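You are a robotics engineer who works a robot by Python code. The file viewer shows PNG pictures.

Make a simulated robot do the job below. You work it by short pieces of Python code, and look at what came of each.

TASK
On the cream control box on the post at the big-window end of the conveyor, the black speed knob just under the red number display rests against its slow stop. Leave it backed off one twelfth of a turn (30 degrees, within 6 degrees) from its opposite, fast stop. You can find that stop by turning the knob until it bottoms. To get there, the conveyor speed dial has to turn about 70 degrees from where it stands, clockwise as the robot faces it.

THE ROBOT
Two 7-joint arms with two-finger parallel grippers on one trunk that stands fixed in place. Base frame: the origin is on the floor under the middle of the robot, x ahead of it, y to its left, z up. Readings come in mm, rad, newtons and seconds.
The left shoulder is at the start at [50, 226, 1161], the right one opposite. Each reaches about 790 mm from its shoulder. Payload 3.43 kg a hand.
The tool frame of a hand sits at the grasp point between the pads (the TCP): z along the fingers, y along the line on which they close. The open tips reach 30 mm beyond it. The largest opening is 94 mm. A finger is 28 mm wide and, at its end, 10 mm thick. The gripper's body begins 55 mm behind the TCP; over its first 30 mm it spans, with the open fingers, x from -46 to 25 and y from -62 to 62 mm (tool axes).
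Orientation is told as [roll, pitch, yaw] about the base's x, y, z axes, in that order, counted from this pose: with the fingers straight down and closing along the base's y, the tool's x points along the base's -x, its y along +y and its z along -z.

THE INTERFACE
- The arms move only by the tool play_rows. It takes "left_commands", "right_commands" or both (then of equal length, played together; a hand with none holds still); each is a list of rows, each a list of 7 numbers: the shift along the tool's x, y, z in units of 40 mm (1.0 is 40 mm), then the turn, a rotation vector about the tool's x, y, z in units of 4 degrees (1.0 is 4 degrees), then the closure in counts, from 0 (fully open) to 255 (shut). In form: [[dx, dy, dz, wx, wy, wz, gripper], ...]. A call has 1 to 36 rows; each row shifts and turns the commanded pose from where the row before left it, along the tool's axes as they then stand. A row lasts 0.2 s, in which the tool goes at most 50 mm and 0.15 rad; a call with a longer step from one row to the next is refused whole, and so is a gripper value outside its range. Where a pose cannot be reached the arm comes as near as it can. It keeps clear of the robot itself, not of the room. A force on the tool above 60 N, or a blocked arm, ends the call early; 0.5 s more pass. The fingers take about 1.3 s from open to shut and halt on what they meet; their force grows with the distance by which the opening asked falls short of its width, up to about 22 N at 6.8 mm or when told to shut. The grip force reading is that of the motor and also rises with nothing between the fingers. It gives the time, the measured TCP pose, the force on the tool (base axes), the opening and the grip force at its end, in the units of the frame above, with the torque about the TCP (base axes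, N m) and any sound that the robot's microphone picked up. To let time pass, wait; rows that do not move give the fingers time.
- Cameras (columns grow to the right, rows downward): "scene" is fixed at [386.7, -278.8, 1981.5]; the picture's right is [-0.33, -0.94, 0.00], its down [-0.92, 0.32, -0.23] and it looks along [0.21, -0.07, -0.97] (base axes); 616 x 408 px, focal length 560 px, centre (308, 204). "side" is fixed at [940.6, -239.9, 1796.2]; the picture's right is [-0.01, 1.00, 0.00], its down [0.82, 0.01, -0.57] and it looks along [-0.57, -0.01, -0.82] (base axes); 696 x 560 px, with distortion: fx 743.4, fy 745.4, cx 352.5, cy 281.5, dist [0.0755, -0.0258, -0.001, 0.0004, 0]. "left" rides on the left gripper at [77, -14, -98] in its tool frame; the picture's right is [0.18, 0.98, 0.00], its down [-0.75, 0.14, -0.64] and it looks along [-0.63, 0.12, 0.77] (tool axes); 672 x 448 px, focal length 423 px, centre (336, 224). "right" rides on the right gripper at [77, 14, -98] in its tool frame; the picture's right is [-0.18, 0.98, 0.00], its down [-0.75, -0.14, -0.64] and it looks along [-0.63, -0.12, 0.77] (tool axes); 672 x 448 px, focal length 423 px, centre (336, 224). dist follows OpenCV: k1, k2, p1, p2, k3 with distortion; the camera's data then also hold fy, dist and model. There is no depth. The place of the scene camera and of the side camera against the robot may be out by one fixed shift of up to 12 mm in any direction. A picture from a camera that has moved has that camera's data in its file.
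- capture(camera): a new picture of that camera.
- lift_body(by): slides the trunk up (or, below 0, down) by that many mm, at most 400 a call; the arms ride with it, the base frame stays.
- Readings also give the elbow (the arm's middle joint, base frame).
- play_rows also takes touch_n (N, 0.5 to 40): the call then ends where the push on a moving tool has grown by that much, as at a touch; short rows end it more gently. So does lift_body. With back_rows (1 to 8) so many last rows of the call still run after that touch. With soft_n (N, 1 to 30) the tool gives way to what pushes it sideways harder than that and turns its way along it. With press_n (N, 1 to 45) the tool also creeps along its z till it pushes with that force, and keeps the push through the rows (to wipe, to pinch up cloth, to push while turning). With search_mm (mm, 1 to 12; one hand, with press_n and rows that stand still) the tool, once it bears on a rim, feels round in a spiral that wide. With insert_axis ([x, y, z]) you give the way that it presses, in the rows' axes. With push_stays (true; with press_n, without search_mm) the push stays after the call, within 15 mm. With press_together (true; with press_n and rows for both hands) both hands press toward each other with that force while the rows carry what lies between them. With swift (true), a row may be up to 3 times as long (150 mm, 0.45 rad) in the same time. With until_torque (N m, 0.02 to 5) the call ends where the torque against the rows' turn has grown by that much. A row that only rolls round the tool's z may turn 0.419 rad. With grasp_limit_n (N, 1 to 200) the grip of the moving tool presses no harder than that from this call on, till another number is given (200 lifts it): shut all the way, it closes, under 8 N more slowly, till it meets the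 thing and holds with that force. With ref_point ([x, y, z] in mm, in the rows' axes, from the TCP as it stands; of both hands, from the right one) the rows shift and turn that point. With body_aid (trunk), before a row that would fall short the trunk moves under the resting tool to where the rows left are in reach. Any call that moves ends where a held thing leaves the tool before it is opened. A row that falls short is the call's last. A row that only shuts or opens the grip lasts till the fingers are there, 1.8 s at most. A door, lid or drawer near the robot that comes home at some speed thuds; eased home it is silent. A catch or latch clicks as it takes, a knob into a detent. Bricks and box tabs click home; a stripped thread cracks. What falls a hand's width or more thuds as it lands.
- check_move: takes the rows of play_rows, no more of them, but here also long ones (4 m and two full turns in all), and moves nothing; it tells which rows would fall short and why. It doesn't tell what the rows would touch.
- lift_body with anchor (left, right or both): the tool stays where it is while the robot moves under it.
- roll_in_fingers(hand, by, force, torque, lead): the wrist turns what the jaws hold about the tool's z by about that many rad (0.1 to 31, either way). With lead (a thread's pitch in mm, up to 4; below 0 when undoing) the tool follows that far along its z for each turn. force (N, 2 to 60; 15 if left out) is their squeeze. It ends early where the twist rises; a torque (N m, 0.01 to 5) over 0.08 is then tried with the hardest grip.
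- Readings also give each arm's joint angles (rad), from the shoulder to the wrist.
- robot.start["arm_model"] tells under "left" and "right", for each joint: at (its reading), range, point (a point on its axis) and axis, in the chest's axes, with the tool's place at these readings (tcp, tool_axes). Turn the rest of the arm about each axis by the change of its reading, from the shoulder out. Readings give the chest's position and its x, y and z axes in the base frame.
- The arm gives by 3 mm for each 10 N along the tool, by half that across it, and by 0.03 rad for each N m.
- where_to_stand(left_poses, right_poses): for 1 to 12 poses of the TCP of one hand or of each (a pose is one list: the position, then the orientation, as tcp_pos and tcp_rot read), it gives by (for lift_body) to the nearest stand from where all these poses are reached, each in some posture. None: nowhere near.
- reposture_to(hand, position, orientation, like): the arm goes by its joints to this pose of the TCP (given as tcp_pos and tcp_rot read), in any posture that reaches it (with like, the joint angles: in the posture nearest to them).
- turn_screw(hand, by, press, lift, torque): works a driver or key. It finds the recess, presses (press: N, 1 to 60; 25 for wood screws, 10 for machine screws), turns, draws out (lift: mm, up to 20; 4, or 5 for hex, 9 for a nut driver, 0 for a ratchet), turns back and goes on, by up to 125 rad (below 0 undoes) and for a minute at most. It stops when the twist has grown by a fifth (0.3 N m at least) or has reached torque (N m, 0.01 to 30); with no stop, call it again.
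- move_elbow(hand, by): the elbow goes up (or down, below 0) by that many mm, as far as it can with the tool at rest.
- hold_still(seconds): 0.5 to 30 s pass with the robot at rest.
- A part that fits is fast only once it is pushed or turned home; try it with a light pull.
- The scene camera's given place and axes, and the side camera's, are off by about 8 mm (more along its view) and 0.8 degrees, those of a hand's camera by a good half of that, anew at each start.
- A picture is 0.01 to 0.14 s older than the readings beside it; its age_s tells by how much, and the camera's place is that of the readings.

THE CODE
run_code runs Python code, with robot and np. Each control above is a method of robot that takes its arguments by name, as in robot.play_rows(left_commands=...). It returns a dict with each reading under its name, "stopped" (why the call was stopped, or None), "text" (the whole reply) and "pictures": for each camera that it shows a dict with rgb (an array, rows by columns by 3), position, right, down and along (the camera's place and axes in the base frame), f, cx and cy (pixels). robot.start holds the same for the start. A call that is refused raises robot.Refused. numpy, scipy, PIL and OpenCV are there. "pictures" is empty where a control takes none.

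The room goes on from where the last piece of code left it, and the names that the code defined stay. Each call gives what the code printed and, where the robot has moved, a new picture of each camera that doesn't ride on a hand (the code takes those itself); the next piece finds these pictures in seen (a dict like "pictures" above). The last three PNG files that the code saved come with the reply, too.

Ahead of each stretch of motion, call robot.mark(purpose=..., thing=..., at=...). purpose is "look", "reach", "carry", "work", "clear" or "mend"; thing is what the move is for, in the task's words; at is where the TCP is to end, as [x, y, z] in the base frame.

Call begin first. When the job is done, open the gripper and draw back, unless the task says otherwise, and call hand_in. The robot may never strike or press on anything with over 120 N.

Request:
begin()

```text
The code runs in /workdir/runs/start0.
time: 0.0
left_tcp_pos: [346.5, -8.0, 1312.6]
left_tcp_rot: [0.0, 0.001, -0.001]
left_ft_force: [0.7, -0.2, 0.5]
left_wrist_torque: [0.01, -0.01, -0.01]
left_gripper_width: 94.1
left_grasp_force: 0.1
left_joint angles: [2.304, 0.124, -1.382, 1.246, 2.236, -2.005, 1.347]
left_elbow: [272.6, 242.5, 1367.0]
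right_tcp_pos: [292.5, -370.1, 1241.5]
right_tcp_rot: [-0.001, -0.001, 0.0]
right_ft_force: [0.1, 0.5, 0.5]
right_wrist_torque: [0.02, 0.0, -0.02]
right_gripper_width: 94.1
right_grasp_force: 0.0
right_joint angles: [0.204, 2.173, 0.314, 1.852, -0.822, 1.845, -2.717]
right_elbow: [31.5, -474.8, 1340.8]
trunk travel left (down, up): [-189.0, 78.0]
chest position: [0.2, -0.7, 1161.0]
chest axes: [[1.0, 0.0, 0.0], [0.0, 1.0, 0.0], [0.0, 0.0, 1.0]]
at 0 s; pictures: scene, side
```

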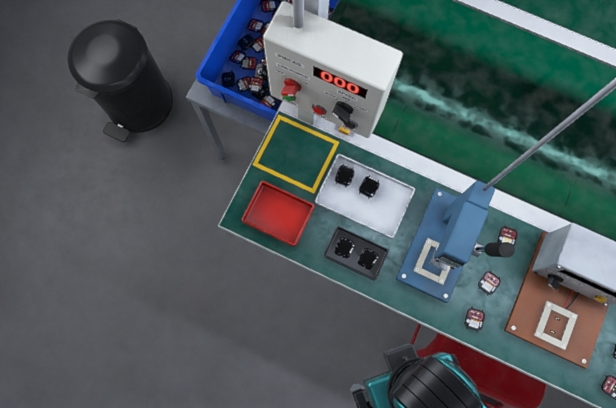

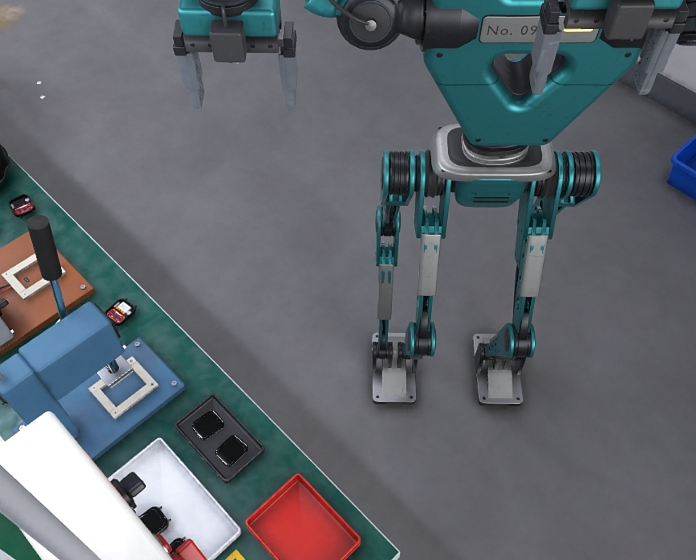

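```python
from PIL import Image
import cv2
st=robot.start
print(st.keys())
print(st['arm_model'])
P=st['pictures']
for k,v in P.items():
    print(k,{a:b for a,b in v.items() if a!='rgb'})
def crop(pic,box,s,name):
    im=Image.fromarray(np.asarray(pic['rgb']).astype(np.uint8)).crop(box)
    im=im.resize((im.width*s,im.height*s),Image.BICUBIC); im.save(name)
crop(P['scene'],(250,0,420,160),6,'a.png')
crop(P['side'],(0,400,240,560),5,'b.png')
L=robot.capture(camera='left');R=robot.capture(camera='right')
print(L.keys())
Image.fromarray(np.vstack([L['pictures']['left']['rgb'],R['pictures']['right']['rgb']]).astype(np.uint8)).save('c.png')
```

```text
dict_keys(['stopped', 'text', 'time', 'left_tcp_pos', 'left_tcp_rot', 'left_ft_force', 'left_wrist_torque', 'left_gripper_width', 'left_grasp_force', 'left_joint angles', 'left_elbow', 'right_tcp_pos', 'right_tcp_rot', 'right_ft_force', 'right_wrist_torque', 'right_gripper_width', 'right_grasp_force', 'right_joint angles', 'right_elbow', 'trunk travel left (down, up)', 'chest position', 'chest axes', 'pictures', 'arm_model'])
{'left': {'at': [2.30401, 0.12357, -1.38178, 1.24634, 2.23489, -2.00503, 1.34739], 'range': [[-1.15192, 2.96706], [-0.40143, 2.56563], [-2.56563, 2.56563], [0.03491, 2.51327], [-2.86234, 2.86234], [-2.00713, 2.00713], [-3.00197, 3.00197]], 'point': [[50.0, 161.2, 0.0], [50.0, 225.6, 0.0], [117.2, 236.8, 60.5], [273.3, 243.5, 206.2], [306.4, 168.9, 256.9], [346.6, -8.0, 341.1], [346.6, -8.0, 286.1]], 'axis': [[0.0, -1.0, 0.0], [-0.6692, 0.0, 0.7431], [-0.7374, -0.1232, -0.6641], [0.6745, -0.1865, -0.7143], [-0.2011, 0.8846, -0.4208], [-0.9751, -0.2216, 0.0], [-0.0001, 0.0001, 1.0]], 'slides': [False, False, False, False, False, False, False], 'tcp': [346.6, -8.0, 151.1], 'tool_axes': [[-1.0, 0.0, -0.0001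], [0.0, 1.0, -0.0001], [0.0001, -0.0001, -1.0]]}, 'right': {'at': [0.2049, 2.17259, 0.31364, 1.85197, -0.82205, 1.84516, -2.71695], 'range': [[-1.15192, 2.96706], [-0.40143, 2.56563], [-2.56563, 2.56563], [0.03491, 2.51327], [-2.86234, 2.86234], [-2.00713, 2.00713], [-3.00197, 3.00197]], 'point': [[50.0, -161.2, 0.0], [50.0, -225.6, 0.0], [39.5, -300.7, 50.5], [32.6, -472.6, 177.2], [117.8, -450.1, 215.9], [293.1, -370.9, 270.1], [293.1, -370.9, 215.1]], 'axis': [[0.0, -1.0, 0.0], [-0.9791, 0.0, -0.2035], [-0.1152, -0.8243, 0.5543], [-0.4616, 0.5385, 0.7049], [0.877, 0.3965, 0.2714], [-0.4119, 0.9112, -0.0002], [0.0005, 0.0, -1.0]], 'slides': [False, False, False, False, False, False, False], 'tcp': [293.2, -370.8, 80.1], 'tool_axes': [[-1.0, 0.0001, -0.0005], [0.0001, 1.0, 0.0], [0.0005, 0.0, -1.0]]}}
scene {'position': array([ 386.7, -278.8, 1981.5]), 'right': array([-0.3277, -0.9448,  0.    ]), 'down': array([-0.9203,  0.3192, -0.226 ]), 'along': array([ 0.2135, -0.0741, -0.9741]), 'f': 560.5, 'cx': 308.0, 'cy': 204.0, 'age_s': 0.086}
right {'position': array([ 216.7, -355.7, 1340. ]), 'right': array([0.1859, 0.9826, 0.001 ]), 'down': array([ 0.7526, -0.1431,  0.6426]), 'along': array([ 0.6316, -0.1187, -0.7662]), 'f': 423.2, 'cx': 336.0, 'cy': 224.0, 'age_s': 0.115}
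left {'position': array([ 271. ,  -22.7, 1409.9]), 'right': array([-0.1832,  0.9831, -0.0011]), 'down': array([0.7543, 0.1414, 0.6412]), 'along': array([ 0.6306,  0.1166, -0.7674]), 'f': 423.2, 'cx': 336.0, 'cy': 224.0, 'age_s': 0.087}
side {'position': array([ 940.6, -239.9, 1796.2]), 'right': array([-0.0118,  0.9999,  0.    ]), 'down': array([ 0.8213,  0.0097, -0.5705]), 'along': array([-0.5704, -0.0067, -0.8213]), 'f': 743.4, 'cx': 352.5, 'cy': 281.5, 'fy': 745.4, 'dist': array([ 0.0755, -0.0258, -0.001 ,  0.0004,  0.    ]), 'model': 'radial', 'age_s': 0.106}
dict_keys(['stopped', 'text', 'taken', 'pictures'])
at 0 s; pictures: a.png, b.png, c.png
```

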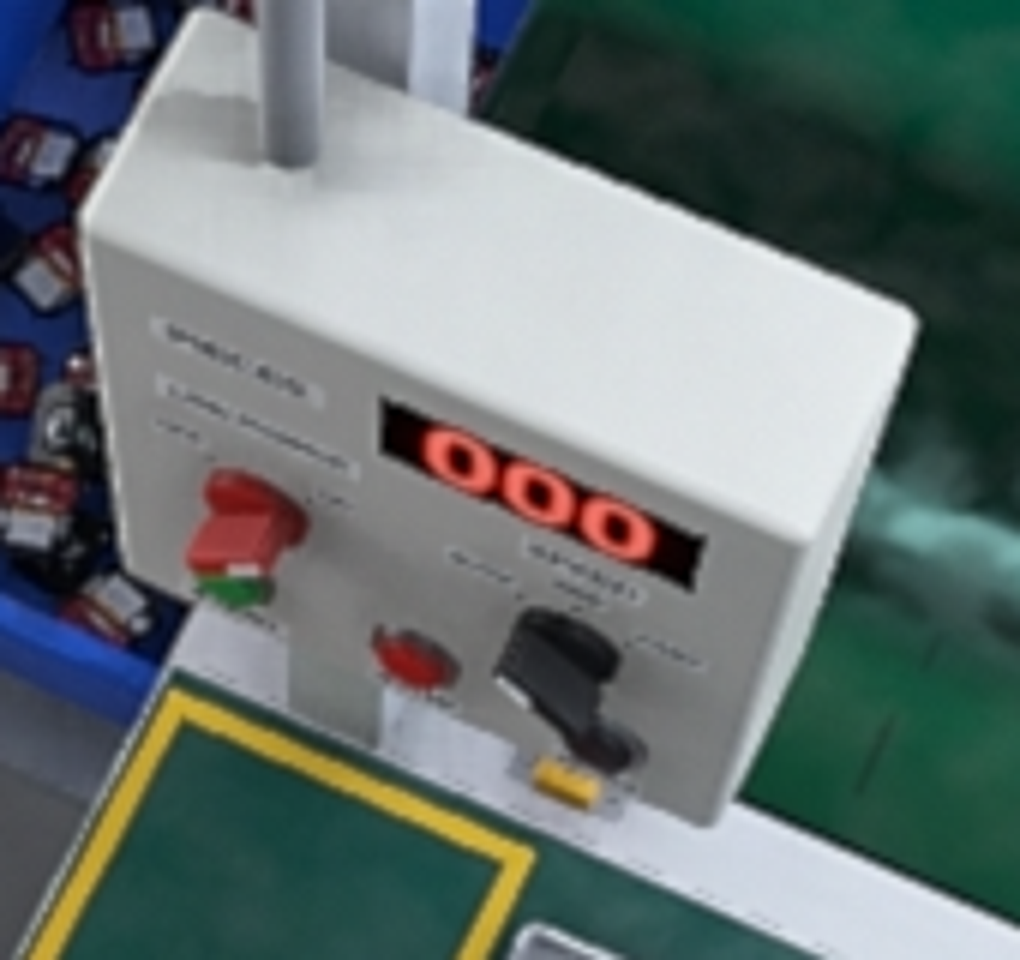

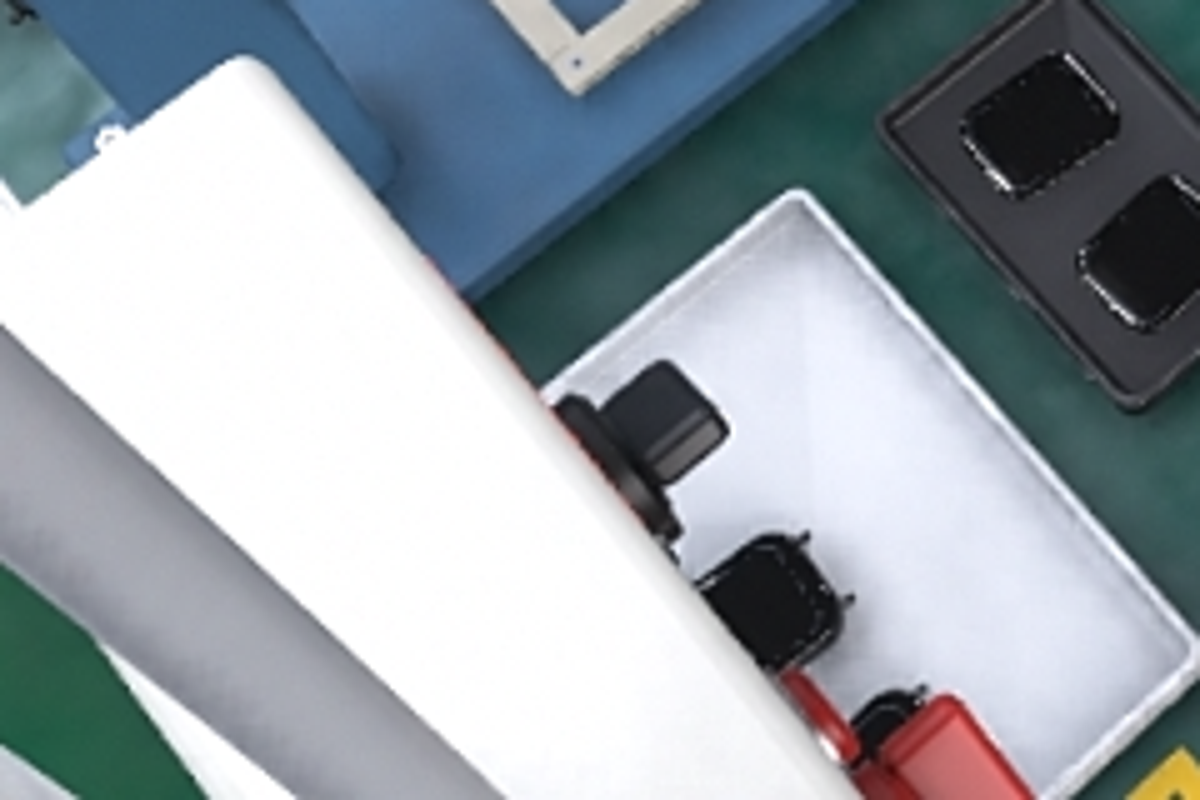

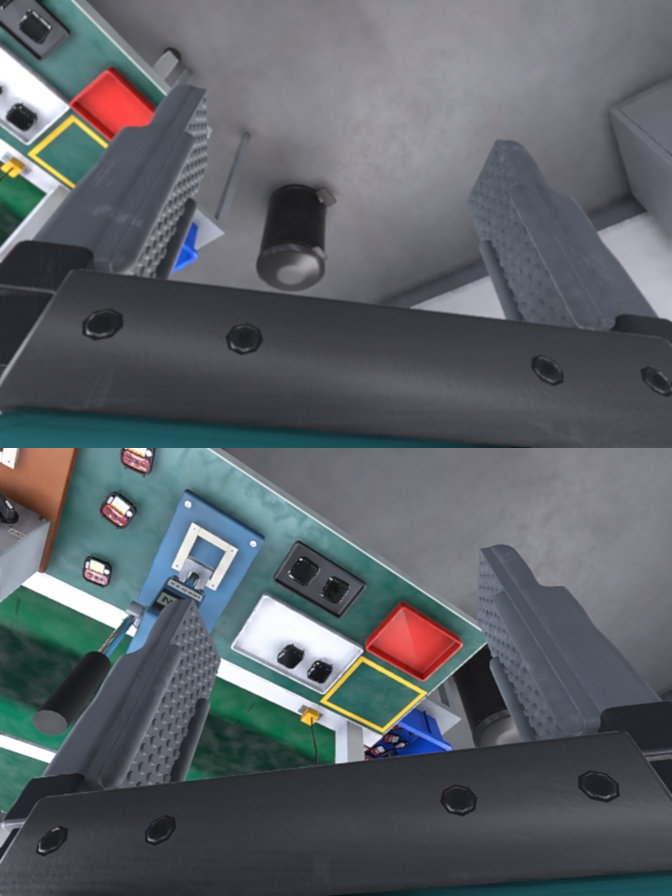

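```python
def ray(p,u,v):
    if 'dist' in p:
        K=np.array([[p['f'],0,p['cx']],[0,p['fy'],p['cy']],[0,0,1]])
        x,y=cv2.undistortPoints(np.array([[[u,v]]],float),K,np.array(p['dist']))[0,0]
    else:
        x=(u-p['cx'])/p['f'];y=(v-p['cy'])/p['f']
    d=x*np.array(p['right'])+y*np.array(p['down'])+np.array(p['along'])
    return np.array(p['position'],float),d/np.linalg.norm(d)
def tri(*rays):
    A=np.zeros((3,3));b=np.zeros(3)
    for o,d in rays:
        M=np.eye(3)-np.outer(d,d);A+=M;b+=M@o
    X=np.linalg.solve(A,b)
    return X,[np.linalg.norm(np.cross(X-o,d)) for o,d in rays]
def atz(p,u,v,z):
    o,d=ray(p,u,v);return o+d*(z-o[2])/d[2]
def proj(p,X):
    X=np.array(X,float)-p['position']
    c=np.array([X@p['right'],X@p['down'],X@p['along']])
    if 'dist' in p:
        K=np.array([[p['f'],0,p['cx']],[0,p['fy'],p['cy']],[0,0,1]])
        return cv2.projectPoints(c[None],np.zeros(3),np.zeros(3),K,np.array(p['dist']))[0][0,0]
    return np.array([p['cx']+p['f']*c[0]/c[2],p['cy']+p['f']*c[1]/c[2]])
np.set_printoptions(precision=3,suppress=True)
S,D=P['scene'],P['side']
c,e=tri(ray(S,384.2,90.5),ray(D,49,411));print('corner',c,e)
fl=atz(S,263.7,36.5,c[2]);br=atz(S,403,52.5,c[2]);print(fl,br, np.degrees(np.arctan2(*(fl-c)[[1,0]])),np.degrees(np.arctan2(*(br-c)[[1,0]])))
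f2=atz(D,860/5,400+795/5,c[2]);f1=atz(D,300/5,400+105/5,c[2]);print(f1,f2,np.degrees(np.arctan2(*(f2-f1)[[1,0]])))
print('knob top front',tri(ray(S,333.7,112.5),ray(D,144,485)))
print('knob low front',tri(ray(S,346,123.5),ray(D,133.6,472.4)))
print('red tray',tri(ray(S,296,245),ray(D,299,475)))
print('white tray',tri(ray(S,393,238),ray(D,159,438)))
crop(S,(320,85,375,140),16,'a.png')
crop(D,(95,455,165,525),14,'b.png')
```

```text
corner [ 676.264 -495.461 1223.878] [np.float64(1.3575204336125501), np.float64(1.3575204336124118)]
[ 816.608 -358.039 1223.878] [ 724.189 -544.763 1223.878] 44.397440978149234 -45.811433593435126
[ 685.058 -482.925 1223.878] [ 793.247 -374.746 1223.878] 44.99717988433622
knob top front (array([ 704.275, -433.075, 1127.894]), [np.float64(0.13159316960650047), np.float64(0.13159316960616727)])
knob low front (array([ 686.025, -449.451, 1110.408]), [np.float64(0.43590717035013987), np.float64(0.43590717034995025)])
red tray (array([ 570.596, -316.912,  793.301]), [np.float64(1.5072140681219057), np.float64(1.5072140681218056)])
white tray (array([ 517.121, -519.243,  791.16 ]), [np.float64(1.8110877008434303), np.float64(1.8110877008435287)])
at 0 s; pictures: a.png, b.png
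```

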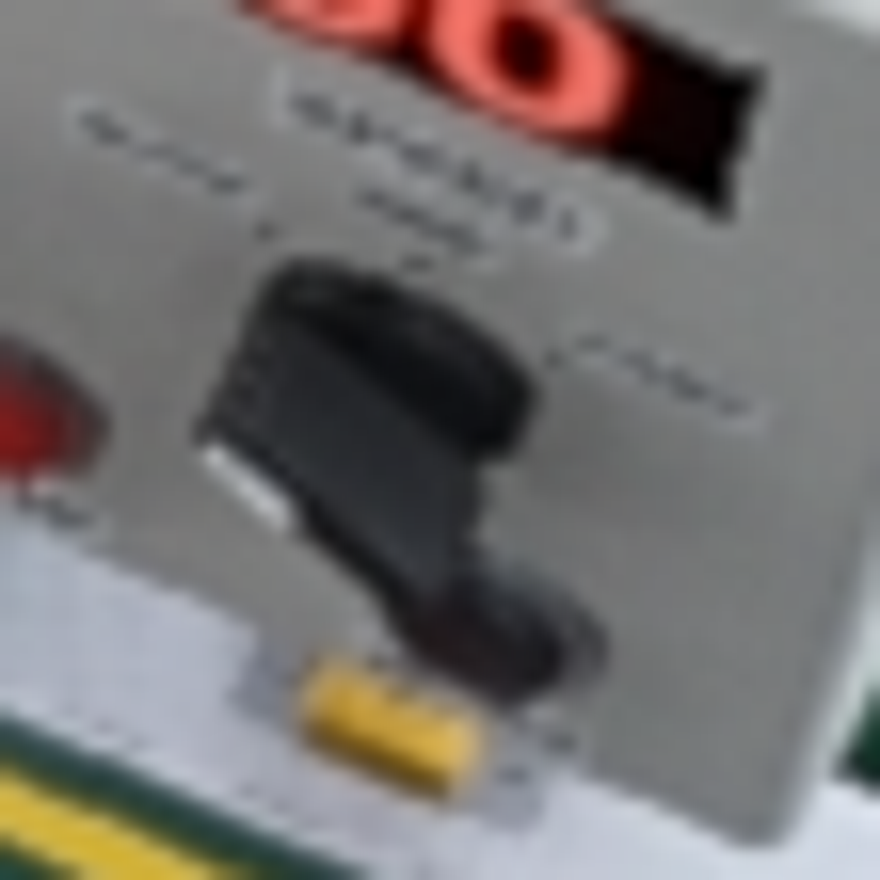

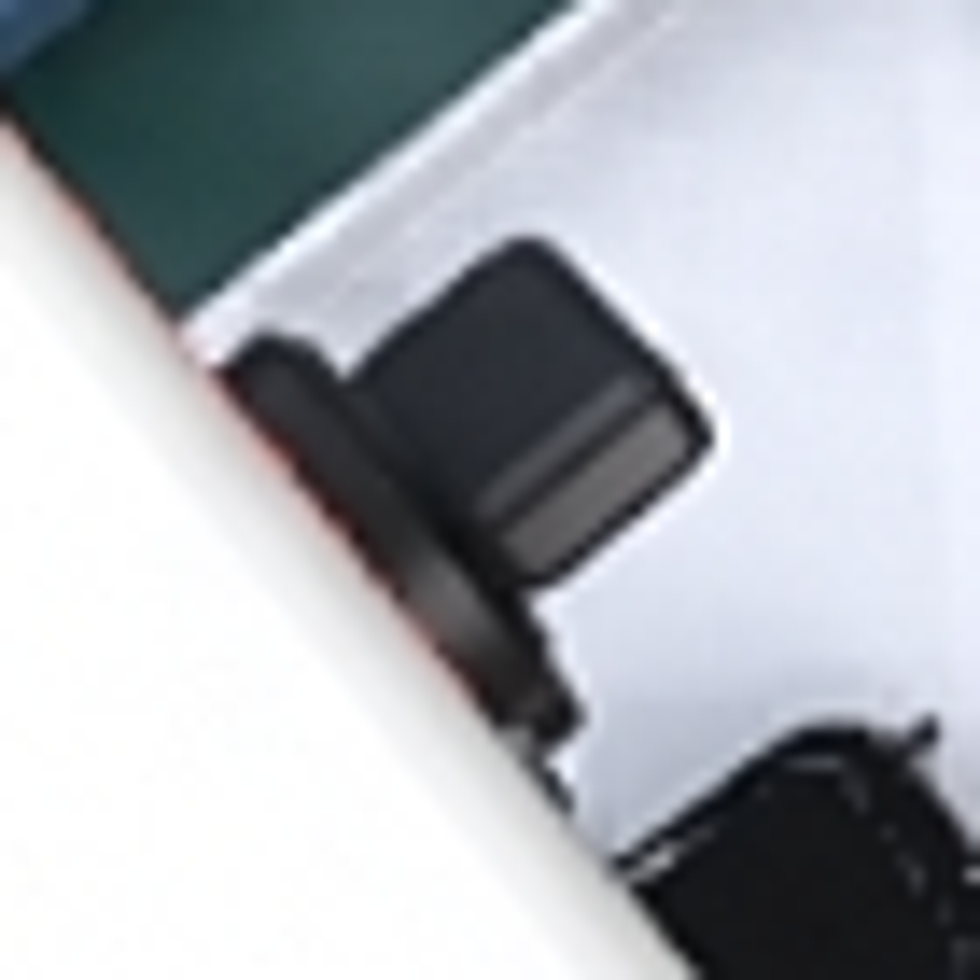

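```python
from scipy.spatial.transform import Rotation as Rot
from scipy.optimize import least_squares
print('lever top',tri(ray(S,507,250),ray(D,38,221)))
t1=atz(S,220,226,760);t2=atz(S,600,401,760);print('table edge',t1,t2,np.degrees(np.arctan2(*(t1-t2)[[1,0]])))
t1=atz(D,399,553,760);t2=atz(D,12,162,760);print('table edge',t1,t2,np.degrees(np.arctan2(*(t1-t2)[[1,0]])))
yaw=np.radians(-45.3)
a=np.array([np.cos(yaw),np.sin(yaw),0]);up=np.array([0,0,1.]);rt=np.cross(a,up)
K0=np.array([695,-441,1116.])
def rect(p,O,w=(-170,70),h=(-110,120),s=4):
    us=np.arange(w[0],w[1],1/s);vs=np.arange(h[1],h[0],-1/s)
    U,V=np.meshgrid(us,vs);X=O+U[...,None]*rt+V[...,None]*up-p['position']
    z=X@p['along'];mx=p['cx']+p['f']*(X@p['right'])/z;my=p['cy']+p['f']*(X@p['down'])/z
    return cv2.remap(np.asarray(p['rgb']).astype(np.uint8),(mx-.5).astype(np.float32),(my-.5).astype(np.float32),cv2.INTER_CUBIC)
Image.fromarray(rect(S,K0+a*25)).save('a.png')
M=st['arm_model']['right']
def fk(q,chest=np.array([0.2,-0.7,1161.])):
    Rr=np.eye(3);t=np.zeros(3);pts=[]
    for i in range(7):
        p=np.array(M['point'][i]);ax=np.array(M['axis'][i]);ax=ax/np.linalg.norm(ax)
        Ri=Rot.from_rotvec(ax*(q[i]-M['at'][i])).as_matrix()
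        pts.append(Rr@p+t+chest)
        t=t+Rr@(p-Ri@p);Rr=Rr@Ri
    return Rr@np.array(M['tcp'])+t+chest,Rr@np.array(M['tool_axes']).T,pts
R0=np.diag([-1.,1,-1])
def rpy2R(r): return Rot.from_euler('xyz',r).as_matrix()@R0
def R2rpy(R): return Rot.from_matrix(R@R0.T).as_euler('xyz')
def Rk(th,sgn):
    # th: pointer angle clockwise from up (deg); sgn=+1 camera at pointer end
    th=np.radians(th);x=sgn*(np.cos(th)*up+np.sin(th)*rt);return np.column_stack([x,np.cross(a,x),a])
def rows_from(poses,p0,Ra,grips):
    rows=[]
    for (p,Rb),g in zip(poses,grips):
        rows.append([*map(float,Ra.T@(p-p0)/40),*map(float,np.degrees(Rot.from_matrix(Ra.T@Rb).as_rotvec())/4),float(g)])
        p0,Ra=p,Rb
    return rows
def path(p0,Ra,p1,Rb,n,ease=True):
    rv=Rot.from_matrix(Ra.T@Rb).as_rotvec()
    w=np.minimum(1,np.minimum(np.arange(1,n+1),np.arange(n,0,-1))/3) if ease else np.ones(n)
    ss=np.cumsum(w)/w.sum()
    return [(p0+(p1-p0)*s,Ra@Rot.from_rotvec(rv*s).as_matrix()) for s in ss]
p0=np.array(st['right_tcp_pos']);Ra=rpy2R(st['right_tcp_rot'])
rng=np.array(M['range'])
def ik(p,R,q0):
    def f(q):
        pp,RR,_=fk(q);return np.r_[(pp-p)/100,Rot.from_matrix(RR.T@R).as_rotvec()*2,0.02*(q-q0)]
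    s=least_squares(f,np.clip(q0,rng[:,0]+1e-3,rng[:,1]-1e-3),bounds=(rng[:,0],rng[:,1]));return s.x,np.linalg.norm(s.fun[:6])
for sgn in (1,-1):
    print('sgn',sgn,'angle',np.degrees(Rot.from_matrix(Ra.T@Rk(-50,sgn)).magnitude()))
    ps=path(p0,Ra,K0-a*90,Rk(-50,sgn),24)+[(K0-a*50,Rk(-50,sgn))]+[(K0-a*15,Rk(t,sgn)) for t in range(-50,71,20)]
    q=np.array(st['right_joint angles'])
    for i,(p,Rr) in enumerate(ps):
        q,e=ik(p,Rr,q)
        if i%4==3 or i==25: print(i,q,round(e,3),fk(q)[2][3])
    print(robot.check_move(right_commands=rows_from(ps,p0,Ra,[0]*len(ps)))['text'])
```

```text
lever top (array([ 404.756, -602.757, 1137.896]), [np.float64(1.7342445371857687), np.float64(1.734244537185544)])
table edge [ 671.055 -170.981  760.   ] [  61.271 -805.317  760.   ] 46.13060121475176
table edge [ 663.683 -180.656  760.   ] [ -43.343 -890.416  760.   ] 45.11055999880758
sgn 1 angle 176.67439457736228
3 [ 0.269  2.058  0.23   1.872 -0.88   1.582 -2.442] 0.0 [  30.159 -492.64  1307.196]
7 [ 0.439  1.897  0.015  1.992 -1.12   1.177 -1.998] 0.0 [  26.83  -514.024 1257.851]
11 [ 0.436  1.826 -0.158  2.135 -1.697  0.745 -1.24 ] 0.0 [  36.994 -521.115 1235.975]
15 [-0.385  1.863  0.399  2.156 -2.715  0.82   0.032] 0.0 [ 102.912 -515.077 1241.875]
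19 [-0.699  2.566  0.242  1.928 -2.831  1.189  1.255] 0.0 [ 230.621 -387.814 1345.589]
23 [-1.085  2.566  0.654  1.574 -2.723  1.469  1.281] 0.0 [ 288.728 -381.626 1269.12 ]
25 [-1.152  2.566  0.636  1.291 -2.741  1.208  1.24 ] 0.058 [ 295.411 -381.877 1252.537]
27 [-1.152  2.566  0.636  1.291 -2.741  1.208  1.938] 0.058 [ 295.412 -381.874 1252.54 ]
31 [-1.152  2.475  0.825  1.307 -2.676  1.184  3.002] 0.394 [ 282.189 -402.594 1249.391]
right hand would fall short: row 26, 27, 28, 29, 30, 31, 32 (row 26: joint 1, 2 at its end (1 is at the shoulder); short by 12.0 mm and 0.0 rad; another posture of the arm reaches the last pose; with body_aid the robot looks for a place from which the rows are in reach)
sgn -1 angle 90.01545924900242
3 [ 0.107  2.232  0.345  1.907 -0.998  1.656 -2.695] 0.0 [  48.373 -461.97  1353.79 ]
7 [-0.039  2.327  0.357  1.971 -1.265  1.407 -2.574] 0.0 [  77.336 -442.483 1373.697]
11 [-0.222  2.454  0.347  1.998 -1.598  1.211 -2.329] 0.0 [ 121.198 -414.048 1389.958]
15 [-0.465  2.566  0.36   1.947 -1.995  1.182 -2.015] 0.0 [ 182.96  -385.936 1383.717]
19 [-0.801  2.566  0.5    1.786 -2.412  1.362 -1.862] 0.0 [ 249.088 -383.8   1329.371]
23 [-1.083  2.566  0.653  1.575 -2.723  1.469 -1.86 ] 0.0 [ 288.615 -381.641 1269.346]
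25 [-1.152  2.566  0.636  1.291 -2.741  1.208 -1.901] 0.057 [ 295.411 -381.877 1252.537]
27 [-1.152  2.566  0.635  1.291 -2.741  1.208 -1.203] 0.057 [ 295.41  -381.88  1252.534]
31 [-1.152  2.566  0.635  1.291 -2.741  1.208  0.193] 0.058 [ 295.41  -381.88  1252.533]
right hand would fall short: row 26, 27, 28, 29, 30, 31, 32 (row 26: joint 1, 2 at its end (1 is at the shoulder); short by 12.0 mm and 0.0 rad; another posture of the arm reaches the last pose; with body_aid the robot looks for a place from which the rows are in reach)
at 0 s; pictures: scene, side, a.png
```

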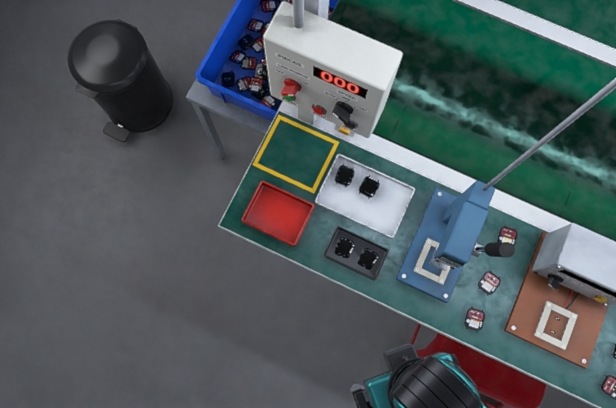

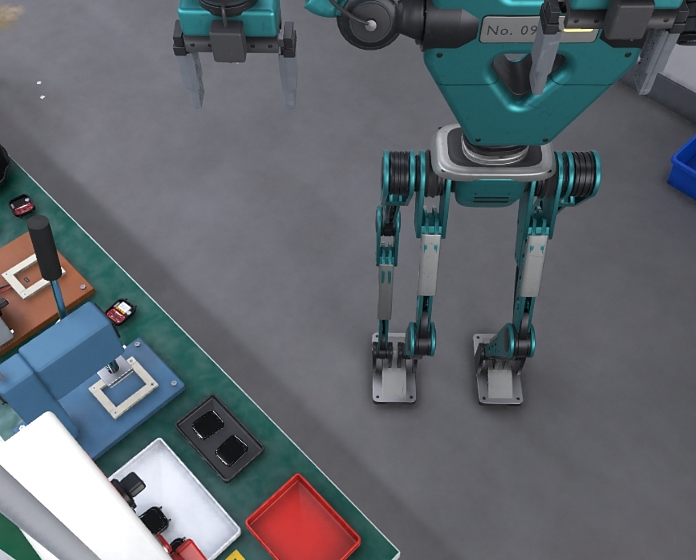

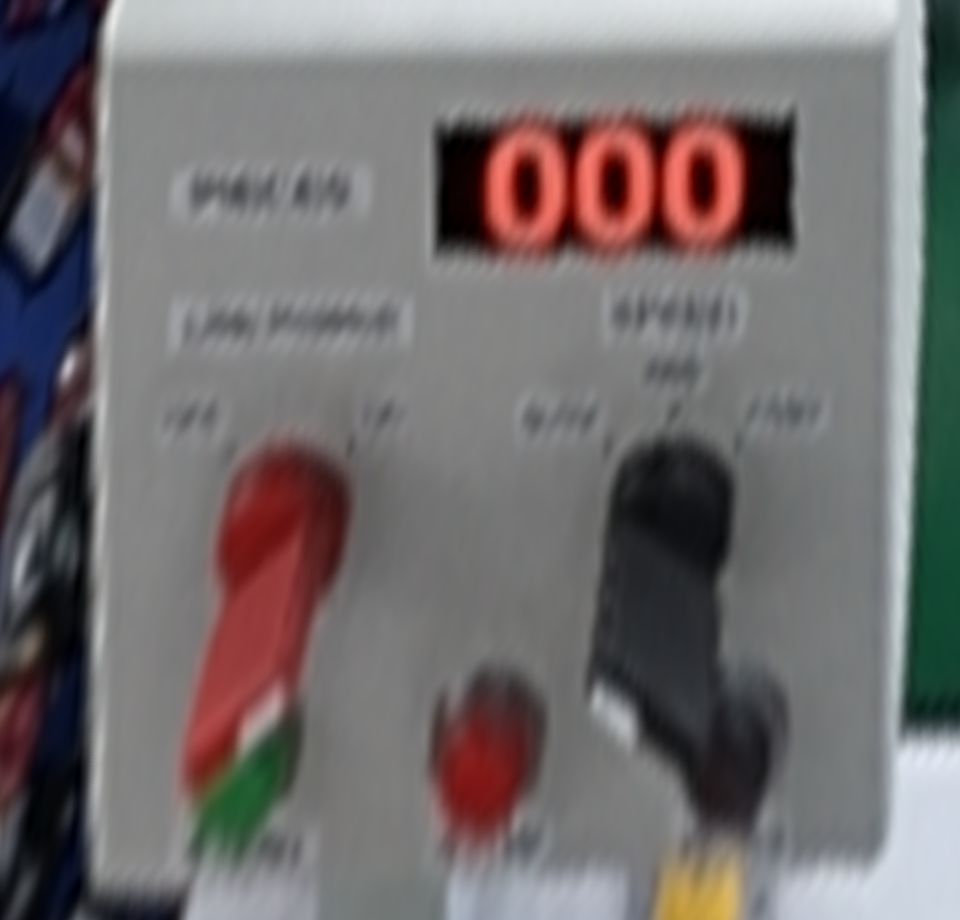

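```python
yaw=np.radians(-44.8)
a=np.array([np.cos(yaw),np.sin(yaw),0]);rt=np.cross(a,up)
q0=np.array(st['right_joint angles'])
rs=np.random.default_rng(0)
for sgn in (1,-1):
    sols=[]
    for k in range(120):
        q,e=ik(K0-a*80,Rk(-48,sgn),rs.uniform(rng[:,0],rng[:,1]))
        if e<0.01 and q[6]<0.9:
            sols.append((np.linalg.norm(q-q0),q))
    sols.sort(key=lambda s:s[0])
    print('sgn',sgn)
    for d,q in sols[:30:2]:
        tr=np.array([fk(q0+(q-q0)*s)[0] for s in np.linspace(0,1,21)])
        print(round(d,2),q,'marg',round(np.min(np.minimum(q-rng[:,0],rng[:,1]-q)),2),'elbow',fk(q)[2][3].round(),'len',np.linalg.norm(np.diff(tr,axis=0),axis=1).sum().round())
```

```text
sgn 1
3.7 [ 0.779  0.407 -0.381  1.544 -0.693 -1.243 -3.002] marg 0.0 elbow [ 261. -340.  973.] len 534.0
3.71 [ 0.79   0.432 -0.413  1.545 -0.673 -1.261 -2.98 ] marg 0.02 elbow [ 261. -346.  977.] len 533.0
3.83 [ 0.927  0.619 -0.717  1.545 -0.493 -1.387 -2.784] marg 0.22 elbow [ 263. -392. 1020.] len 525.0
3.88 [-1.083  2.566  0.635  1.545  0.414 -1.427 -1.82 ] marg 0.0 elbow [ 288. -382. 1269.] len 606.0
3.88 [-1.083  2.566  0.635  1.545  0.414 -1.427 -1.82 ] marg 0.0 elbow [ 289. -382. 1269.] len 606.0
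4.04 [ 1.152  0.755 -1.096  1.544 -0.294 -1.475 -2.571] marg 0.43 elbow [ 267. -422. 1074.] len 510.0
4.11 [ 1.223  0.778 -1.204  1.545 -0.241 -1.49  -2.516] marg 0.49 elbow [ 268. -426. 1089.] len 504.0
4.14 [ 1.254  0.786 -1.252  1.545 -0.218 -1.495 -2.492] marg 0.51 elbow [ 269. -428. 1096.] len 502.0
4.35 [ 1.448  0.811 -1.537  1.545 -0.086 -1.517 -2.351] marg 0.49 elbow [ 272. -433. 1134.] len 484.0
4.41 [ 1.5    0.811 -1.612  1.545 -0.051 -1.519 -2.315] marg 0.49 elbow [ 273. -433. 1144.] len 479.0
4.49 [ 1.57   0.806 -1.715  1.545 -0.004 -1.521 -2.264] marg 0.49 elbow [ 275. -432. 1158.] len 473.0
4.61 [ 0.739 -0.147  0.237  1.544  2.083  0.797 -0.288] marg 0.25 elbow [ 268. -186.  952.] len 886.0
4.62 [ 0.786 -0.285  0.401  1.544  2.011  0.663 -0.392] marg 0.12 elbow [ 271. -148.  966.] len 932.0
4.65 [ 0.85  -0.4    0.561  1.544  1.955  0.54  -0.486] marg 0.0 elbow [ 275. -118.  986.] len 989.0
4.65 [ 0.851 -0.401  0.563  1.543  1.952  0.538 -0.485] marg 0.0 elbow [ 275. -117.  987.] len 989.0
sgn -1
2.57 [-1.082  2.566  0.634  1.546 -2.727  1.427 -1.82 ] marg 0.0 elbow [ 288. -382. 1269.] len 430.0
2.57 [-1.082  2.566  0.634  1.546 -2.727  1.427 -1.82 ] marg 0.0 elbow [ 288. -382. 1269.] len 430.0
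2.57 [-1.082  2.566  0.635  1.546 -2.727  1.427 -1.82 ] marg 0.0 elbow [ 288. -382. 1269.] len 430.0
2.64 [-1.152  2.498  0.768  1.545 -2.807  1.461 -1.906] marg 0.0 elbow [ 286. -397. 1250.] len 426.0
4.11 [ 1.933  0.685 -2.274  1.545 -2.862  1.48  -1.966] marg 0.0 elbow [ 284. -407. 1236.] len 688.0
4.11 [ 1.934  0.684 -2.275  1.545 -2.862  1.479 -1.965] marg 0.0 elbow [ 284. -407. 1236.] len 688.0
4.11 [ 1.934  0.684 -2.275  1.545 -2.862  1.479 -1.965] marg 0.0 elbow [ 284. -407. 1236.] len 688.0
4.11 [ 1.934  0.684 -2.276  1.545 -2.862  1.479 -1.965] marg 0.0 elbow [ 284. -407. 1236.] len 688.0
4.11 [ 1.934  0.684 -2.276  1.545 -2.862  1.479 -1.965] marg 0.0 elbow [ 284. -407. 1236.] len 688.0
4.14 [ 1.953  0.671 -2.309  1.545 -2.844  1.474 -1.945] marg 0.02 elbow [ 284. -404. 1241.] len 690.0
4.24 [ 0.851 -0.401  0.564  1.546 -1.18  -0.539 -0.495] marg 0.0 elbow [ 275. -117.  987.] len 632.0
4.24 [ 0.851 -0.401  0.563  1.546 -1.181 -0.538 -0.493] marg 0.0 elbow [ 275. -117.  987.] len 632.0
4.24 [ 0.851 -0.401  0.564  1.545 -1.182 -0.538 -0.492] marg 0.0 elbow [ 275. -117.  987.] len 632.0
4.27 [ 0.794 -0.302  0.424  1.545 -1.136 -0.645 -0.409] marg 0.1 elbow [ 272. -144.  969.] len 601.0
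4.34 [ 1.171  0.763 -1.125  1.545  2.862  1.479 -2.557] marg 0.0 elbow [ 267. -423. 1078.] len 794.0
at 0 s; pictures: none, as the robot has not moved
```

```python
pre=K0-a*95
qg,e=ik(pre,Rk(-48,1),np.array([1.05,0.70,-0.93,1.545,-0.38,-1.44,-2.66]));print(qg,e)
for s in np.linspace(0,1,11):
    p,Rr,pts=fk(q0+(qg-q0)*s);print(round(s,1),p.round(),Rr[:,2].round(2),'wrist',pts[5].round(),'elbow',pts[3].round(),'to knob plane',((K0-p)@a).round())
q=qg
for d,t in [(50,-48),(15,-48),(15,0),(15,60)]:
    q,e=ik(K0-a*d,Rk(t,1),q);print(q,e)
print(R2rpy(Rk(-48,1)),pre)
```

```text
[ 1.034  0.71  -0.932  1.601 -0.383 -1.492 -2.669] 1.9001215285939808e-05
0.0 [ 293. -371. 1241.] [ 0. -0. -1.] wrist [ 293. -371. 1431.] elbow [  33. -473. 1338.] to knob plane 334.0
0.1 [ 349. -364. 1230.] [ 0.28  0.32 -0.91] wrist [ 296. -424. 1402.] elbow [  30. -497. 1298.] to knob plane 300.0
0.2 [ 405. -362. 1239.] [ 0.53  0.54 -0.66] wrist [ 304. -464. 1364.] elbow [  35. -515. 1256.] to knob plane 261.0
0.3 [ 456. -374. 1256.] [ 0.72  0.61 -0.33] wrist [ 319. -489. 1319.] elbow [  47. -526. 1213.] to knob plane 217.0
0.4 [ 502. -397. 1270.] [ 0.85  0.53 -0.01] wrist [ 342. -498. 1273.] elbow [  66. -530. 1172.] to knob plane 168.0
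0.5 [ 542. -425. 1272.] [0.91 0.34 0.23] wrist [ 369. -490. 1228.] elbow [  92. -527. 1135.] to knob plane 120.0
0.6 [ 577. -448. 1256.] [0.93 0.09 0.35] wrist [ 400. -465. 1189.] elbow [ 123. -516. 1103.] to knob plane 79.0
0.7 [ 605. -457. 1226.] [ 0.92 -0.17  0.36] wrist [ 431. -425. 1157.] elbow [ 157. -499. 1078.] to knob plane 52.0
0.8 [ 625. -448. 1187.] [ 0.88 -0.4   0.27] wrist [ 459. -372. 1135.] elbow [ 193. -476. 1060.] to knob plane 45.0
0.9 [ 634. -419. 1148.] [ 0.81 -0.57  0.14] wrist [ 480. -310. 1121.] elbow [ 229. -446. 1050.] to knob plane 59.0
1.0 [ 628. -374. 1116.] [ 0.71 -0.7   0.  ] wrist [ 493. -240. 1116.] elbow [ 263. -412. 1048.] to knob plane 95.0
[ 1.077  0.694 -0.925  1.423 -0.372 -1.344 -2.648] 6.228276547600968e-05
[ 1.121  0.667 -0.926  1.262 -0.373 -1.223 -2.631] 6.418228724912823e-05
[ 1.015  0.585 -0.696  1.262 -0.493 -1.171 -1.913] 0.00023058411507099368
[ 0.915  0.445 -0.416  1.263 -0.652 -1.079 -1.024] 0.00031898929411533413
[ 1.571  0.733 -2.353] [ 627.591 -374.06  1116.   ]
at 0 s; pictures: none, as the robot has not moved
```

```python
hp=np.array([[x,y,z] for x in(-14,14) for y in(-60,60) for z in (30,)]+[[x,y,-55] for x in(-46,25) for y in(-62,62)]+[[100,y,-85] for y in(-20,45)]+[[0,0,-190]])
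lever=np.array([405,-603,1138.])
def evalp(qg):
    cl=1e9;cv=1e9;tr=[]
    for s in np.linspace(0,1,31):
        p,Rr,pts=fk(q0+(qg-q0)*s);H=p+hp@Rr.T;tr.append(p)
        cl=min(cl,((K0-H)@a).min())
        A=np.vstack([H]+[pts[3]+(pts[5]-pts[3])*u for u in np.linspace(0,1,6)])
        cv=min(cv,np.linalg.norm(A-lever,axis=1).min())
    return round(cl),round(cv),round(np.linalg.norm(np.diff(tr,axis=0),axis=1).sum())
for d in (110,140,170):
    for seed in ([0.78,0.41,-0.38,1.544,-0.69,-1.24,-2.95],[1.03,0.71,-0.93,1.6,-0.38,-1.49,-2.67],[1.448,0.811,-1.537,1.545,-0.086,-1.517,-2.351],[1.8,0.75,-2.05,1.545,0.15,-1.5,-2.1]):
        qg,e=ik(K0-a*d,Rk(-48,1),np.array(seed));print(d,qg,round(e,3),fk(qg)[2][3].round(),evalp(qg))
```

```text
110 [ 0.749  0.425 -0.433  1.654 -0.689 -1.344 -3.002] 0.0 [ 254. -344.  968.] (18, 149, 512)
110 [ 1.022  0.71  -0.934  1.654 -0.391 -1.539 -2.678] 0.0 [ 262. -412. 1045.] (21, 151, 504)
110 [ 1.444  0.817 -1.539  1.654 -0.089 -1.619 -2.355] 0.0 [ 271. -434. 1133.] (15, 146, 477)
110 [ 1.804  0.759 -2.045  1.654  0.163 -1.609 -2.087] 0.0 [ 279. -423. 1206.] (26, 142, 466)
140 [ 0.729  0.438 -0.487  1.752 -0.694 -1.443 -3.002] 0.0 [ 249. -347.  965.] (41, 161, 493)
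140 [ 1.002  0.705 -0.945  1.752 -0.409 -1.634 -2.694] 0.0 [ 260. -411. 1040.] (42, 163, 493)
140 [ 1.439  0.814 -1.541  1.752 -0.093 -1.72  -2.359] 0.0 [ 271. -434. 1132.] (36, 159, 473)
140 [ 1.811  0.755 -2.04   1.752  0.172 -1.71  -2.079] 0.0 [ 279. -421. 1208.] (46, 155, 466)
170 [ 0.718  0.447 -0.548  1.84  -0.705 -1.542 -3.002] 0.0 [ 246. -348.  963.] (63, 171, 477)
170 [ 0.987  0.691 -0.96   1.84  -0.434 -1.728 -2.714] 0.0 [ 261. -407. 1036.] (62, 173, 483)
170 [ 1.435  0.801 -1.545  1.84  -0.099 -1.822 -2.364] 0.0 [ 274. -431. 1131.] (56, 170, 471)
170 [ 1.814  0.74  -2.032  1.84   0.184 -1.81  -2.069] 0.0 [ 282. -418. 1209.] (65, 167, 470)
at 0 s; pictures: none, as the robot has not moved
```

```python
pre=K0-a*170
qg,e=ik(pre,Rk(-48,1),np.array([1.03,0.71,-0.93,1.6,-0.38,-1.49,-2.67]))
robot.mark(purpose='reach',thing='black speed knob',at=pre.tolist())
r=robot.reposture_to(hand='right',position=pre.tolist(),orientation=R2rpy(Rk(-48,1)).tolist(),like=qg.tolist())
print(r['text'])
H1=robot.capture(camera='right')['pictures']['right'];r1=r
crop(H1,(0,0,672,448),2,'a.png')
```

```text
time: 5.1
left_tcp_pos: [346.5, -8.1, 1312.7]
left_tcp_rot: [0.0, 0.001, -0.001]
left_ft_force: [-0.2, -0.6, -0.5]
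left_wrist_torque: [0.06, -0.02, 0.01]
left_gripper_width: 94.1
left_grasp_force: 0.0
left_joint angles: [2.309, 0.124, -1.388, 1.244, 2.239, -2.004, 1.344]
left_elbow: [269.9, 242.2, 1369.0]
right_tcp_pos: [574.3, -320.8, 1115.8]
right_tcp_rot: [1.569, 0.732, -2.354]
right_ft_force: [0.4, 0.0, 0.2]
right_wrist_torque: [-0.03, -0.03, 0.01]
right_gripper_width: 94.1
right_grasp_force: 0.1
right_joint angles: [1.522, 0.803, -1.655, 1.843, -0.035, -1.824, -2.302]
right_elbow: [273.7, -430.1, 1146.8]
trunk travel left (down, up): [-189.0, 78.0]
chest position: [1.0, 0.8, 1160.4]
chest axes: [[1.0, 0.0, 0.0], [0.0, 1.0, 0.0001], [0.0, -0.0001, 1.0]]
at 5 s; pictures: scene, side, a.png
```

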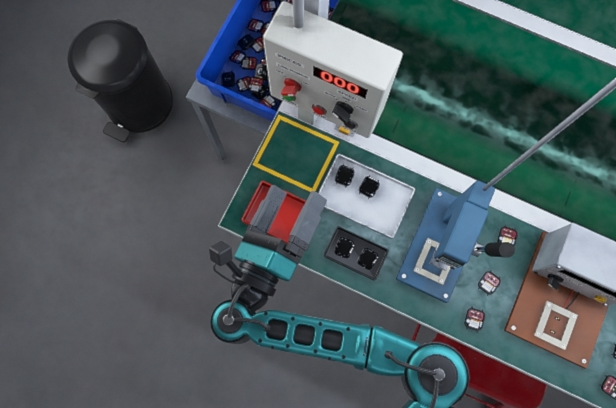

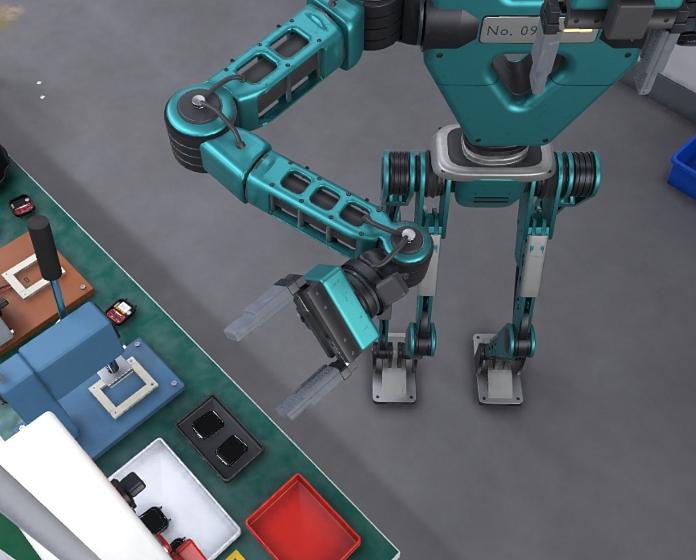

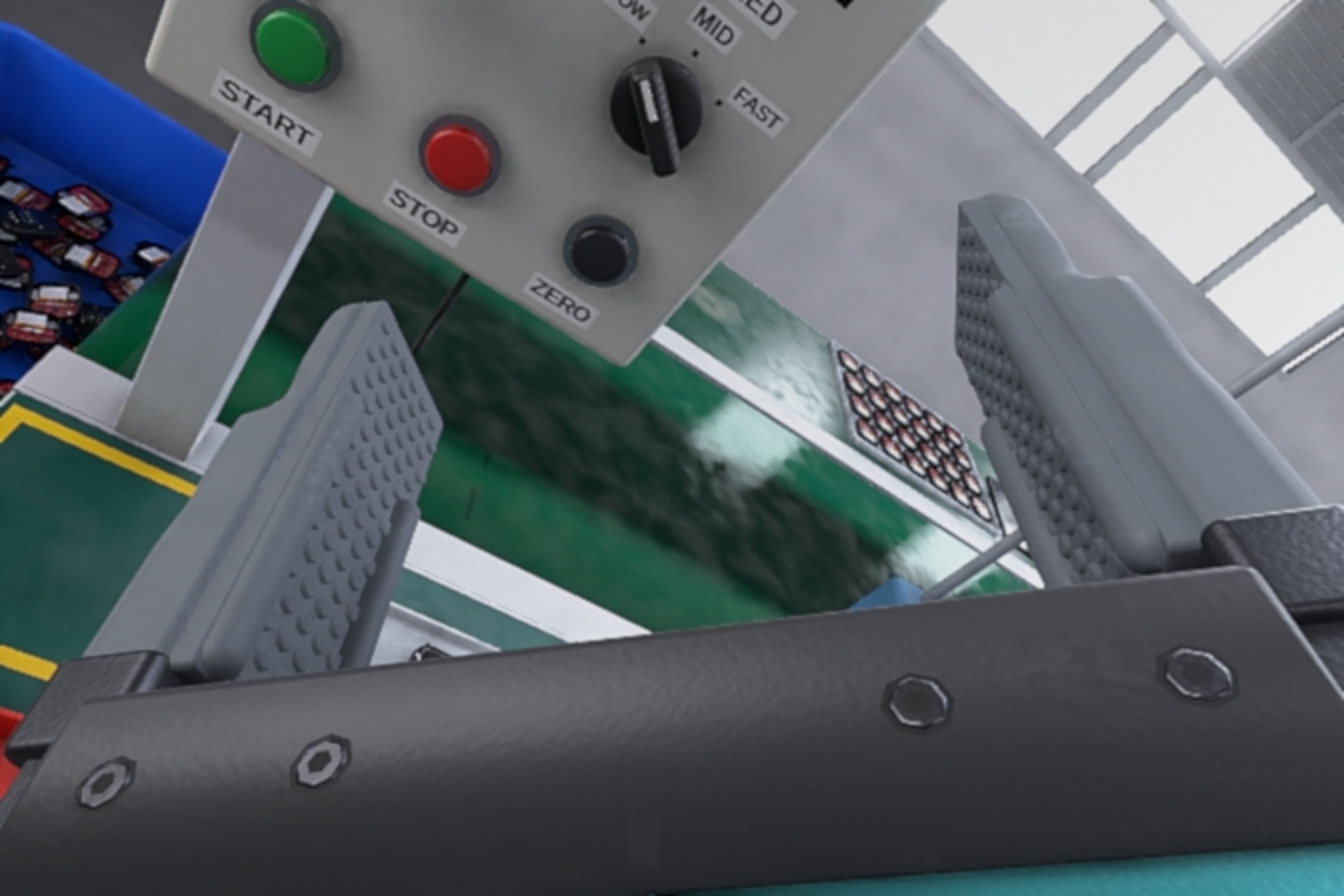

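```python
def grid(im,w,h,s,step=10):
    im=im.copy()
    for u in range(int(np.ceil(w[0]/step))*step,w[1],step):
        for v in range(int(np.ceil(h[0]/step))*step,h[1],step):
            cv2.drawMarker(im,(int((u-w[0])*s),int((h[1]-v)*s)),(0,255,0) if (u or v) else (255,0,0),cv2.MARKER_CROSS,7 if (u or v) else 25,1)
    return im
def gam(im,g=0.6): return (255*(im/255.)**g).astype(np.uint8)
w=(-40,40);h=(-40,40)
Image.fromarray(np.hstack([grid(gam(rect(H1,K0+a*dd,w,h,9)),w,h,9) for dd in (0,26)])).save('a.png')
crop(H1,(285,0,405,100),9,'b.png')
S1,D1=seen['scene'],seen['side']
pt=np.array(r['right_tcp_pos']);Rt=rpy2R(r['right_tcp_rot'])
def overlay(p,box,s,pts):
    im=np.array(Image.fromarray(np.asarray(p['rgb']).astype(np.uint8)).crop(box).resize(((box[2]-box[0])*s,(box[3]-box[1])*s),Image.BICUBIC))
    for X in pts:
        u=(proj(p,X)-box[:2])*s;cv2.circle(im,(int(u[0]),int(u[1])),3,(255,255,0),-1)
    return im
tips=[pt+Rt@np.array([x,y,30]) for x in(-14,0,14) for y in(-47,47)]
Image.fromarray(np.hstack([overlay(S1,(230,160,350,300),6,tips),overlay(D1,(205,290,345,430),6,tips)])).save('c.png')
for n,u1,u2 in [('slowdot',(321,20.2),(320+265/16,85+230/16)),('middot',(348,26.2),(320+418/16,85+263/16)),('fastdot',(359.7,51.2),(320+553/16,85+357/16)),('white',(324.5,50),(320+248/16,85+487/16))]:
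    X,e=tri(ray(H1,*u1),ray(S,*u2));print(n,X,np.round(e,1),np.array([rt,up,a])@(X-K0))
```

```text
slowdot [ 726.127 -450.672 1113.064] [4.6 4.6] [-15.07   -2.936  28.902]
middot [ 714.589 -462.461 1120.865] [4.3 4.3] [ 1.425  4.865 29.022]
fastdot [ 702.89  -473.461 1113.457] [4.4 4.4] [17.474 -2.543 28.472]
white [ 702.717 -440.4   1105.756] [4.4 4.4] [ -5.863 -10.244   5.053]
at 5 s; pictures: a.png, b.png, c.png
```

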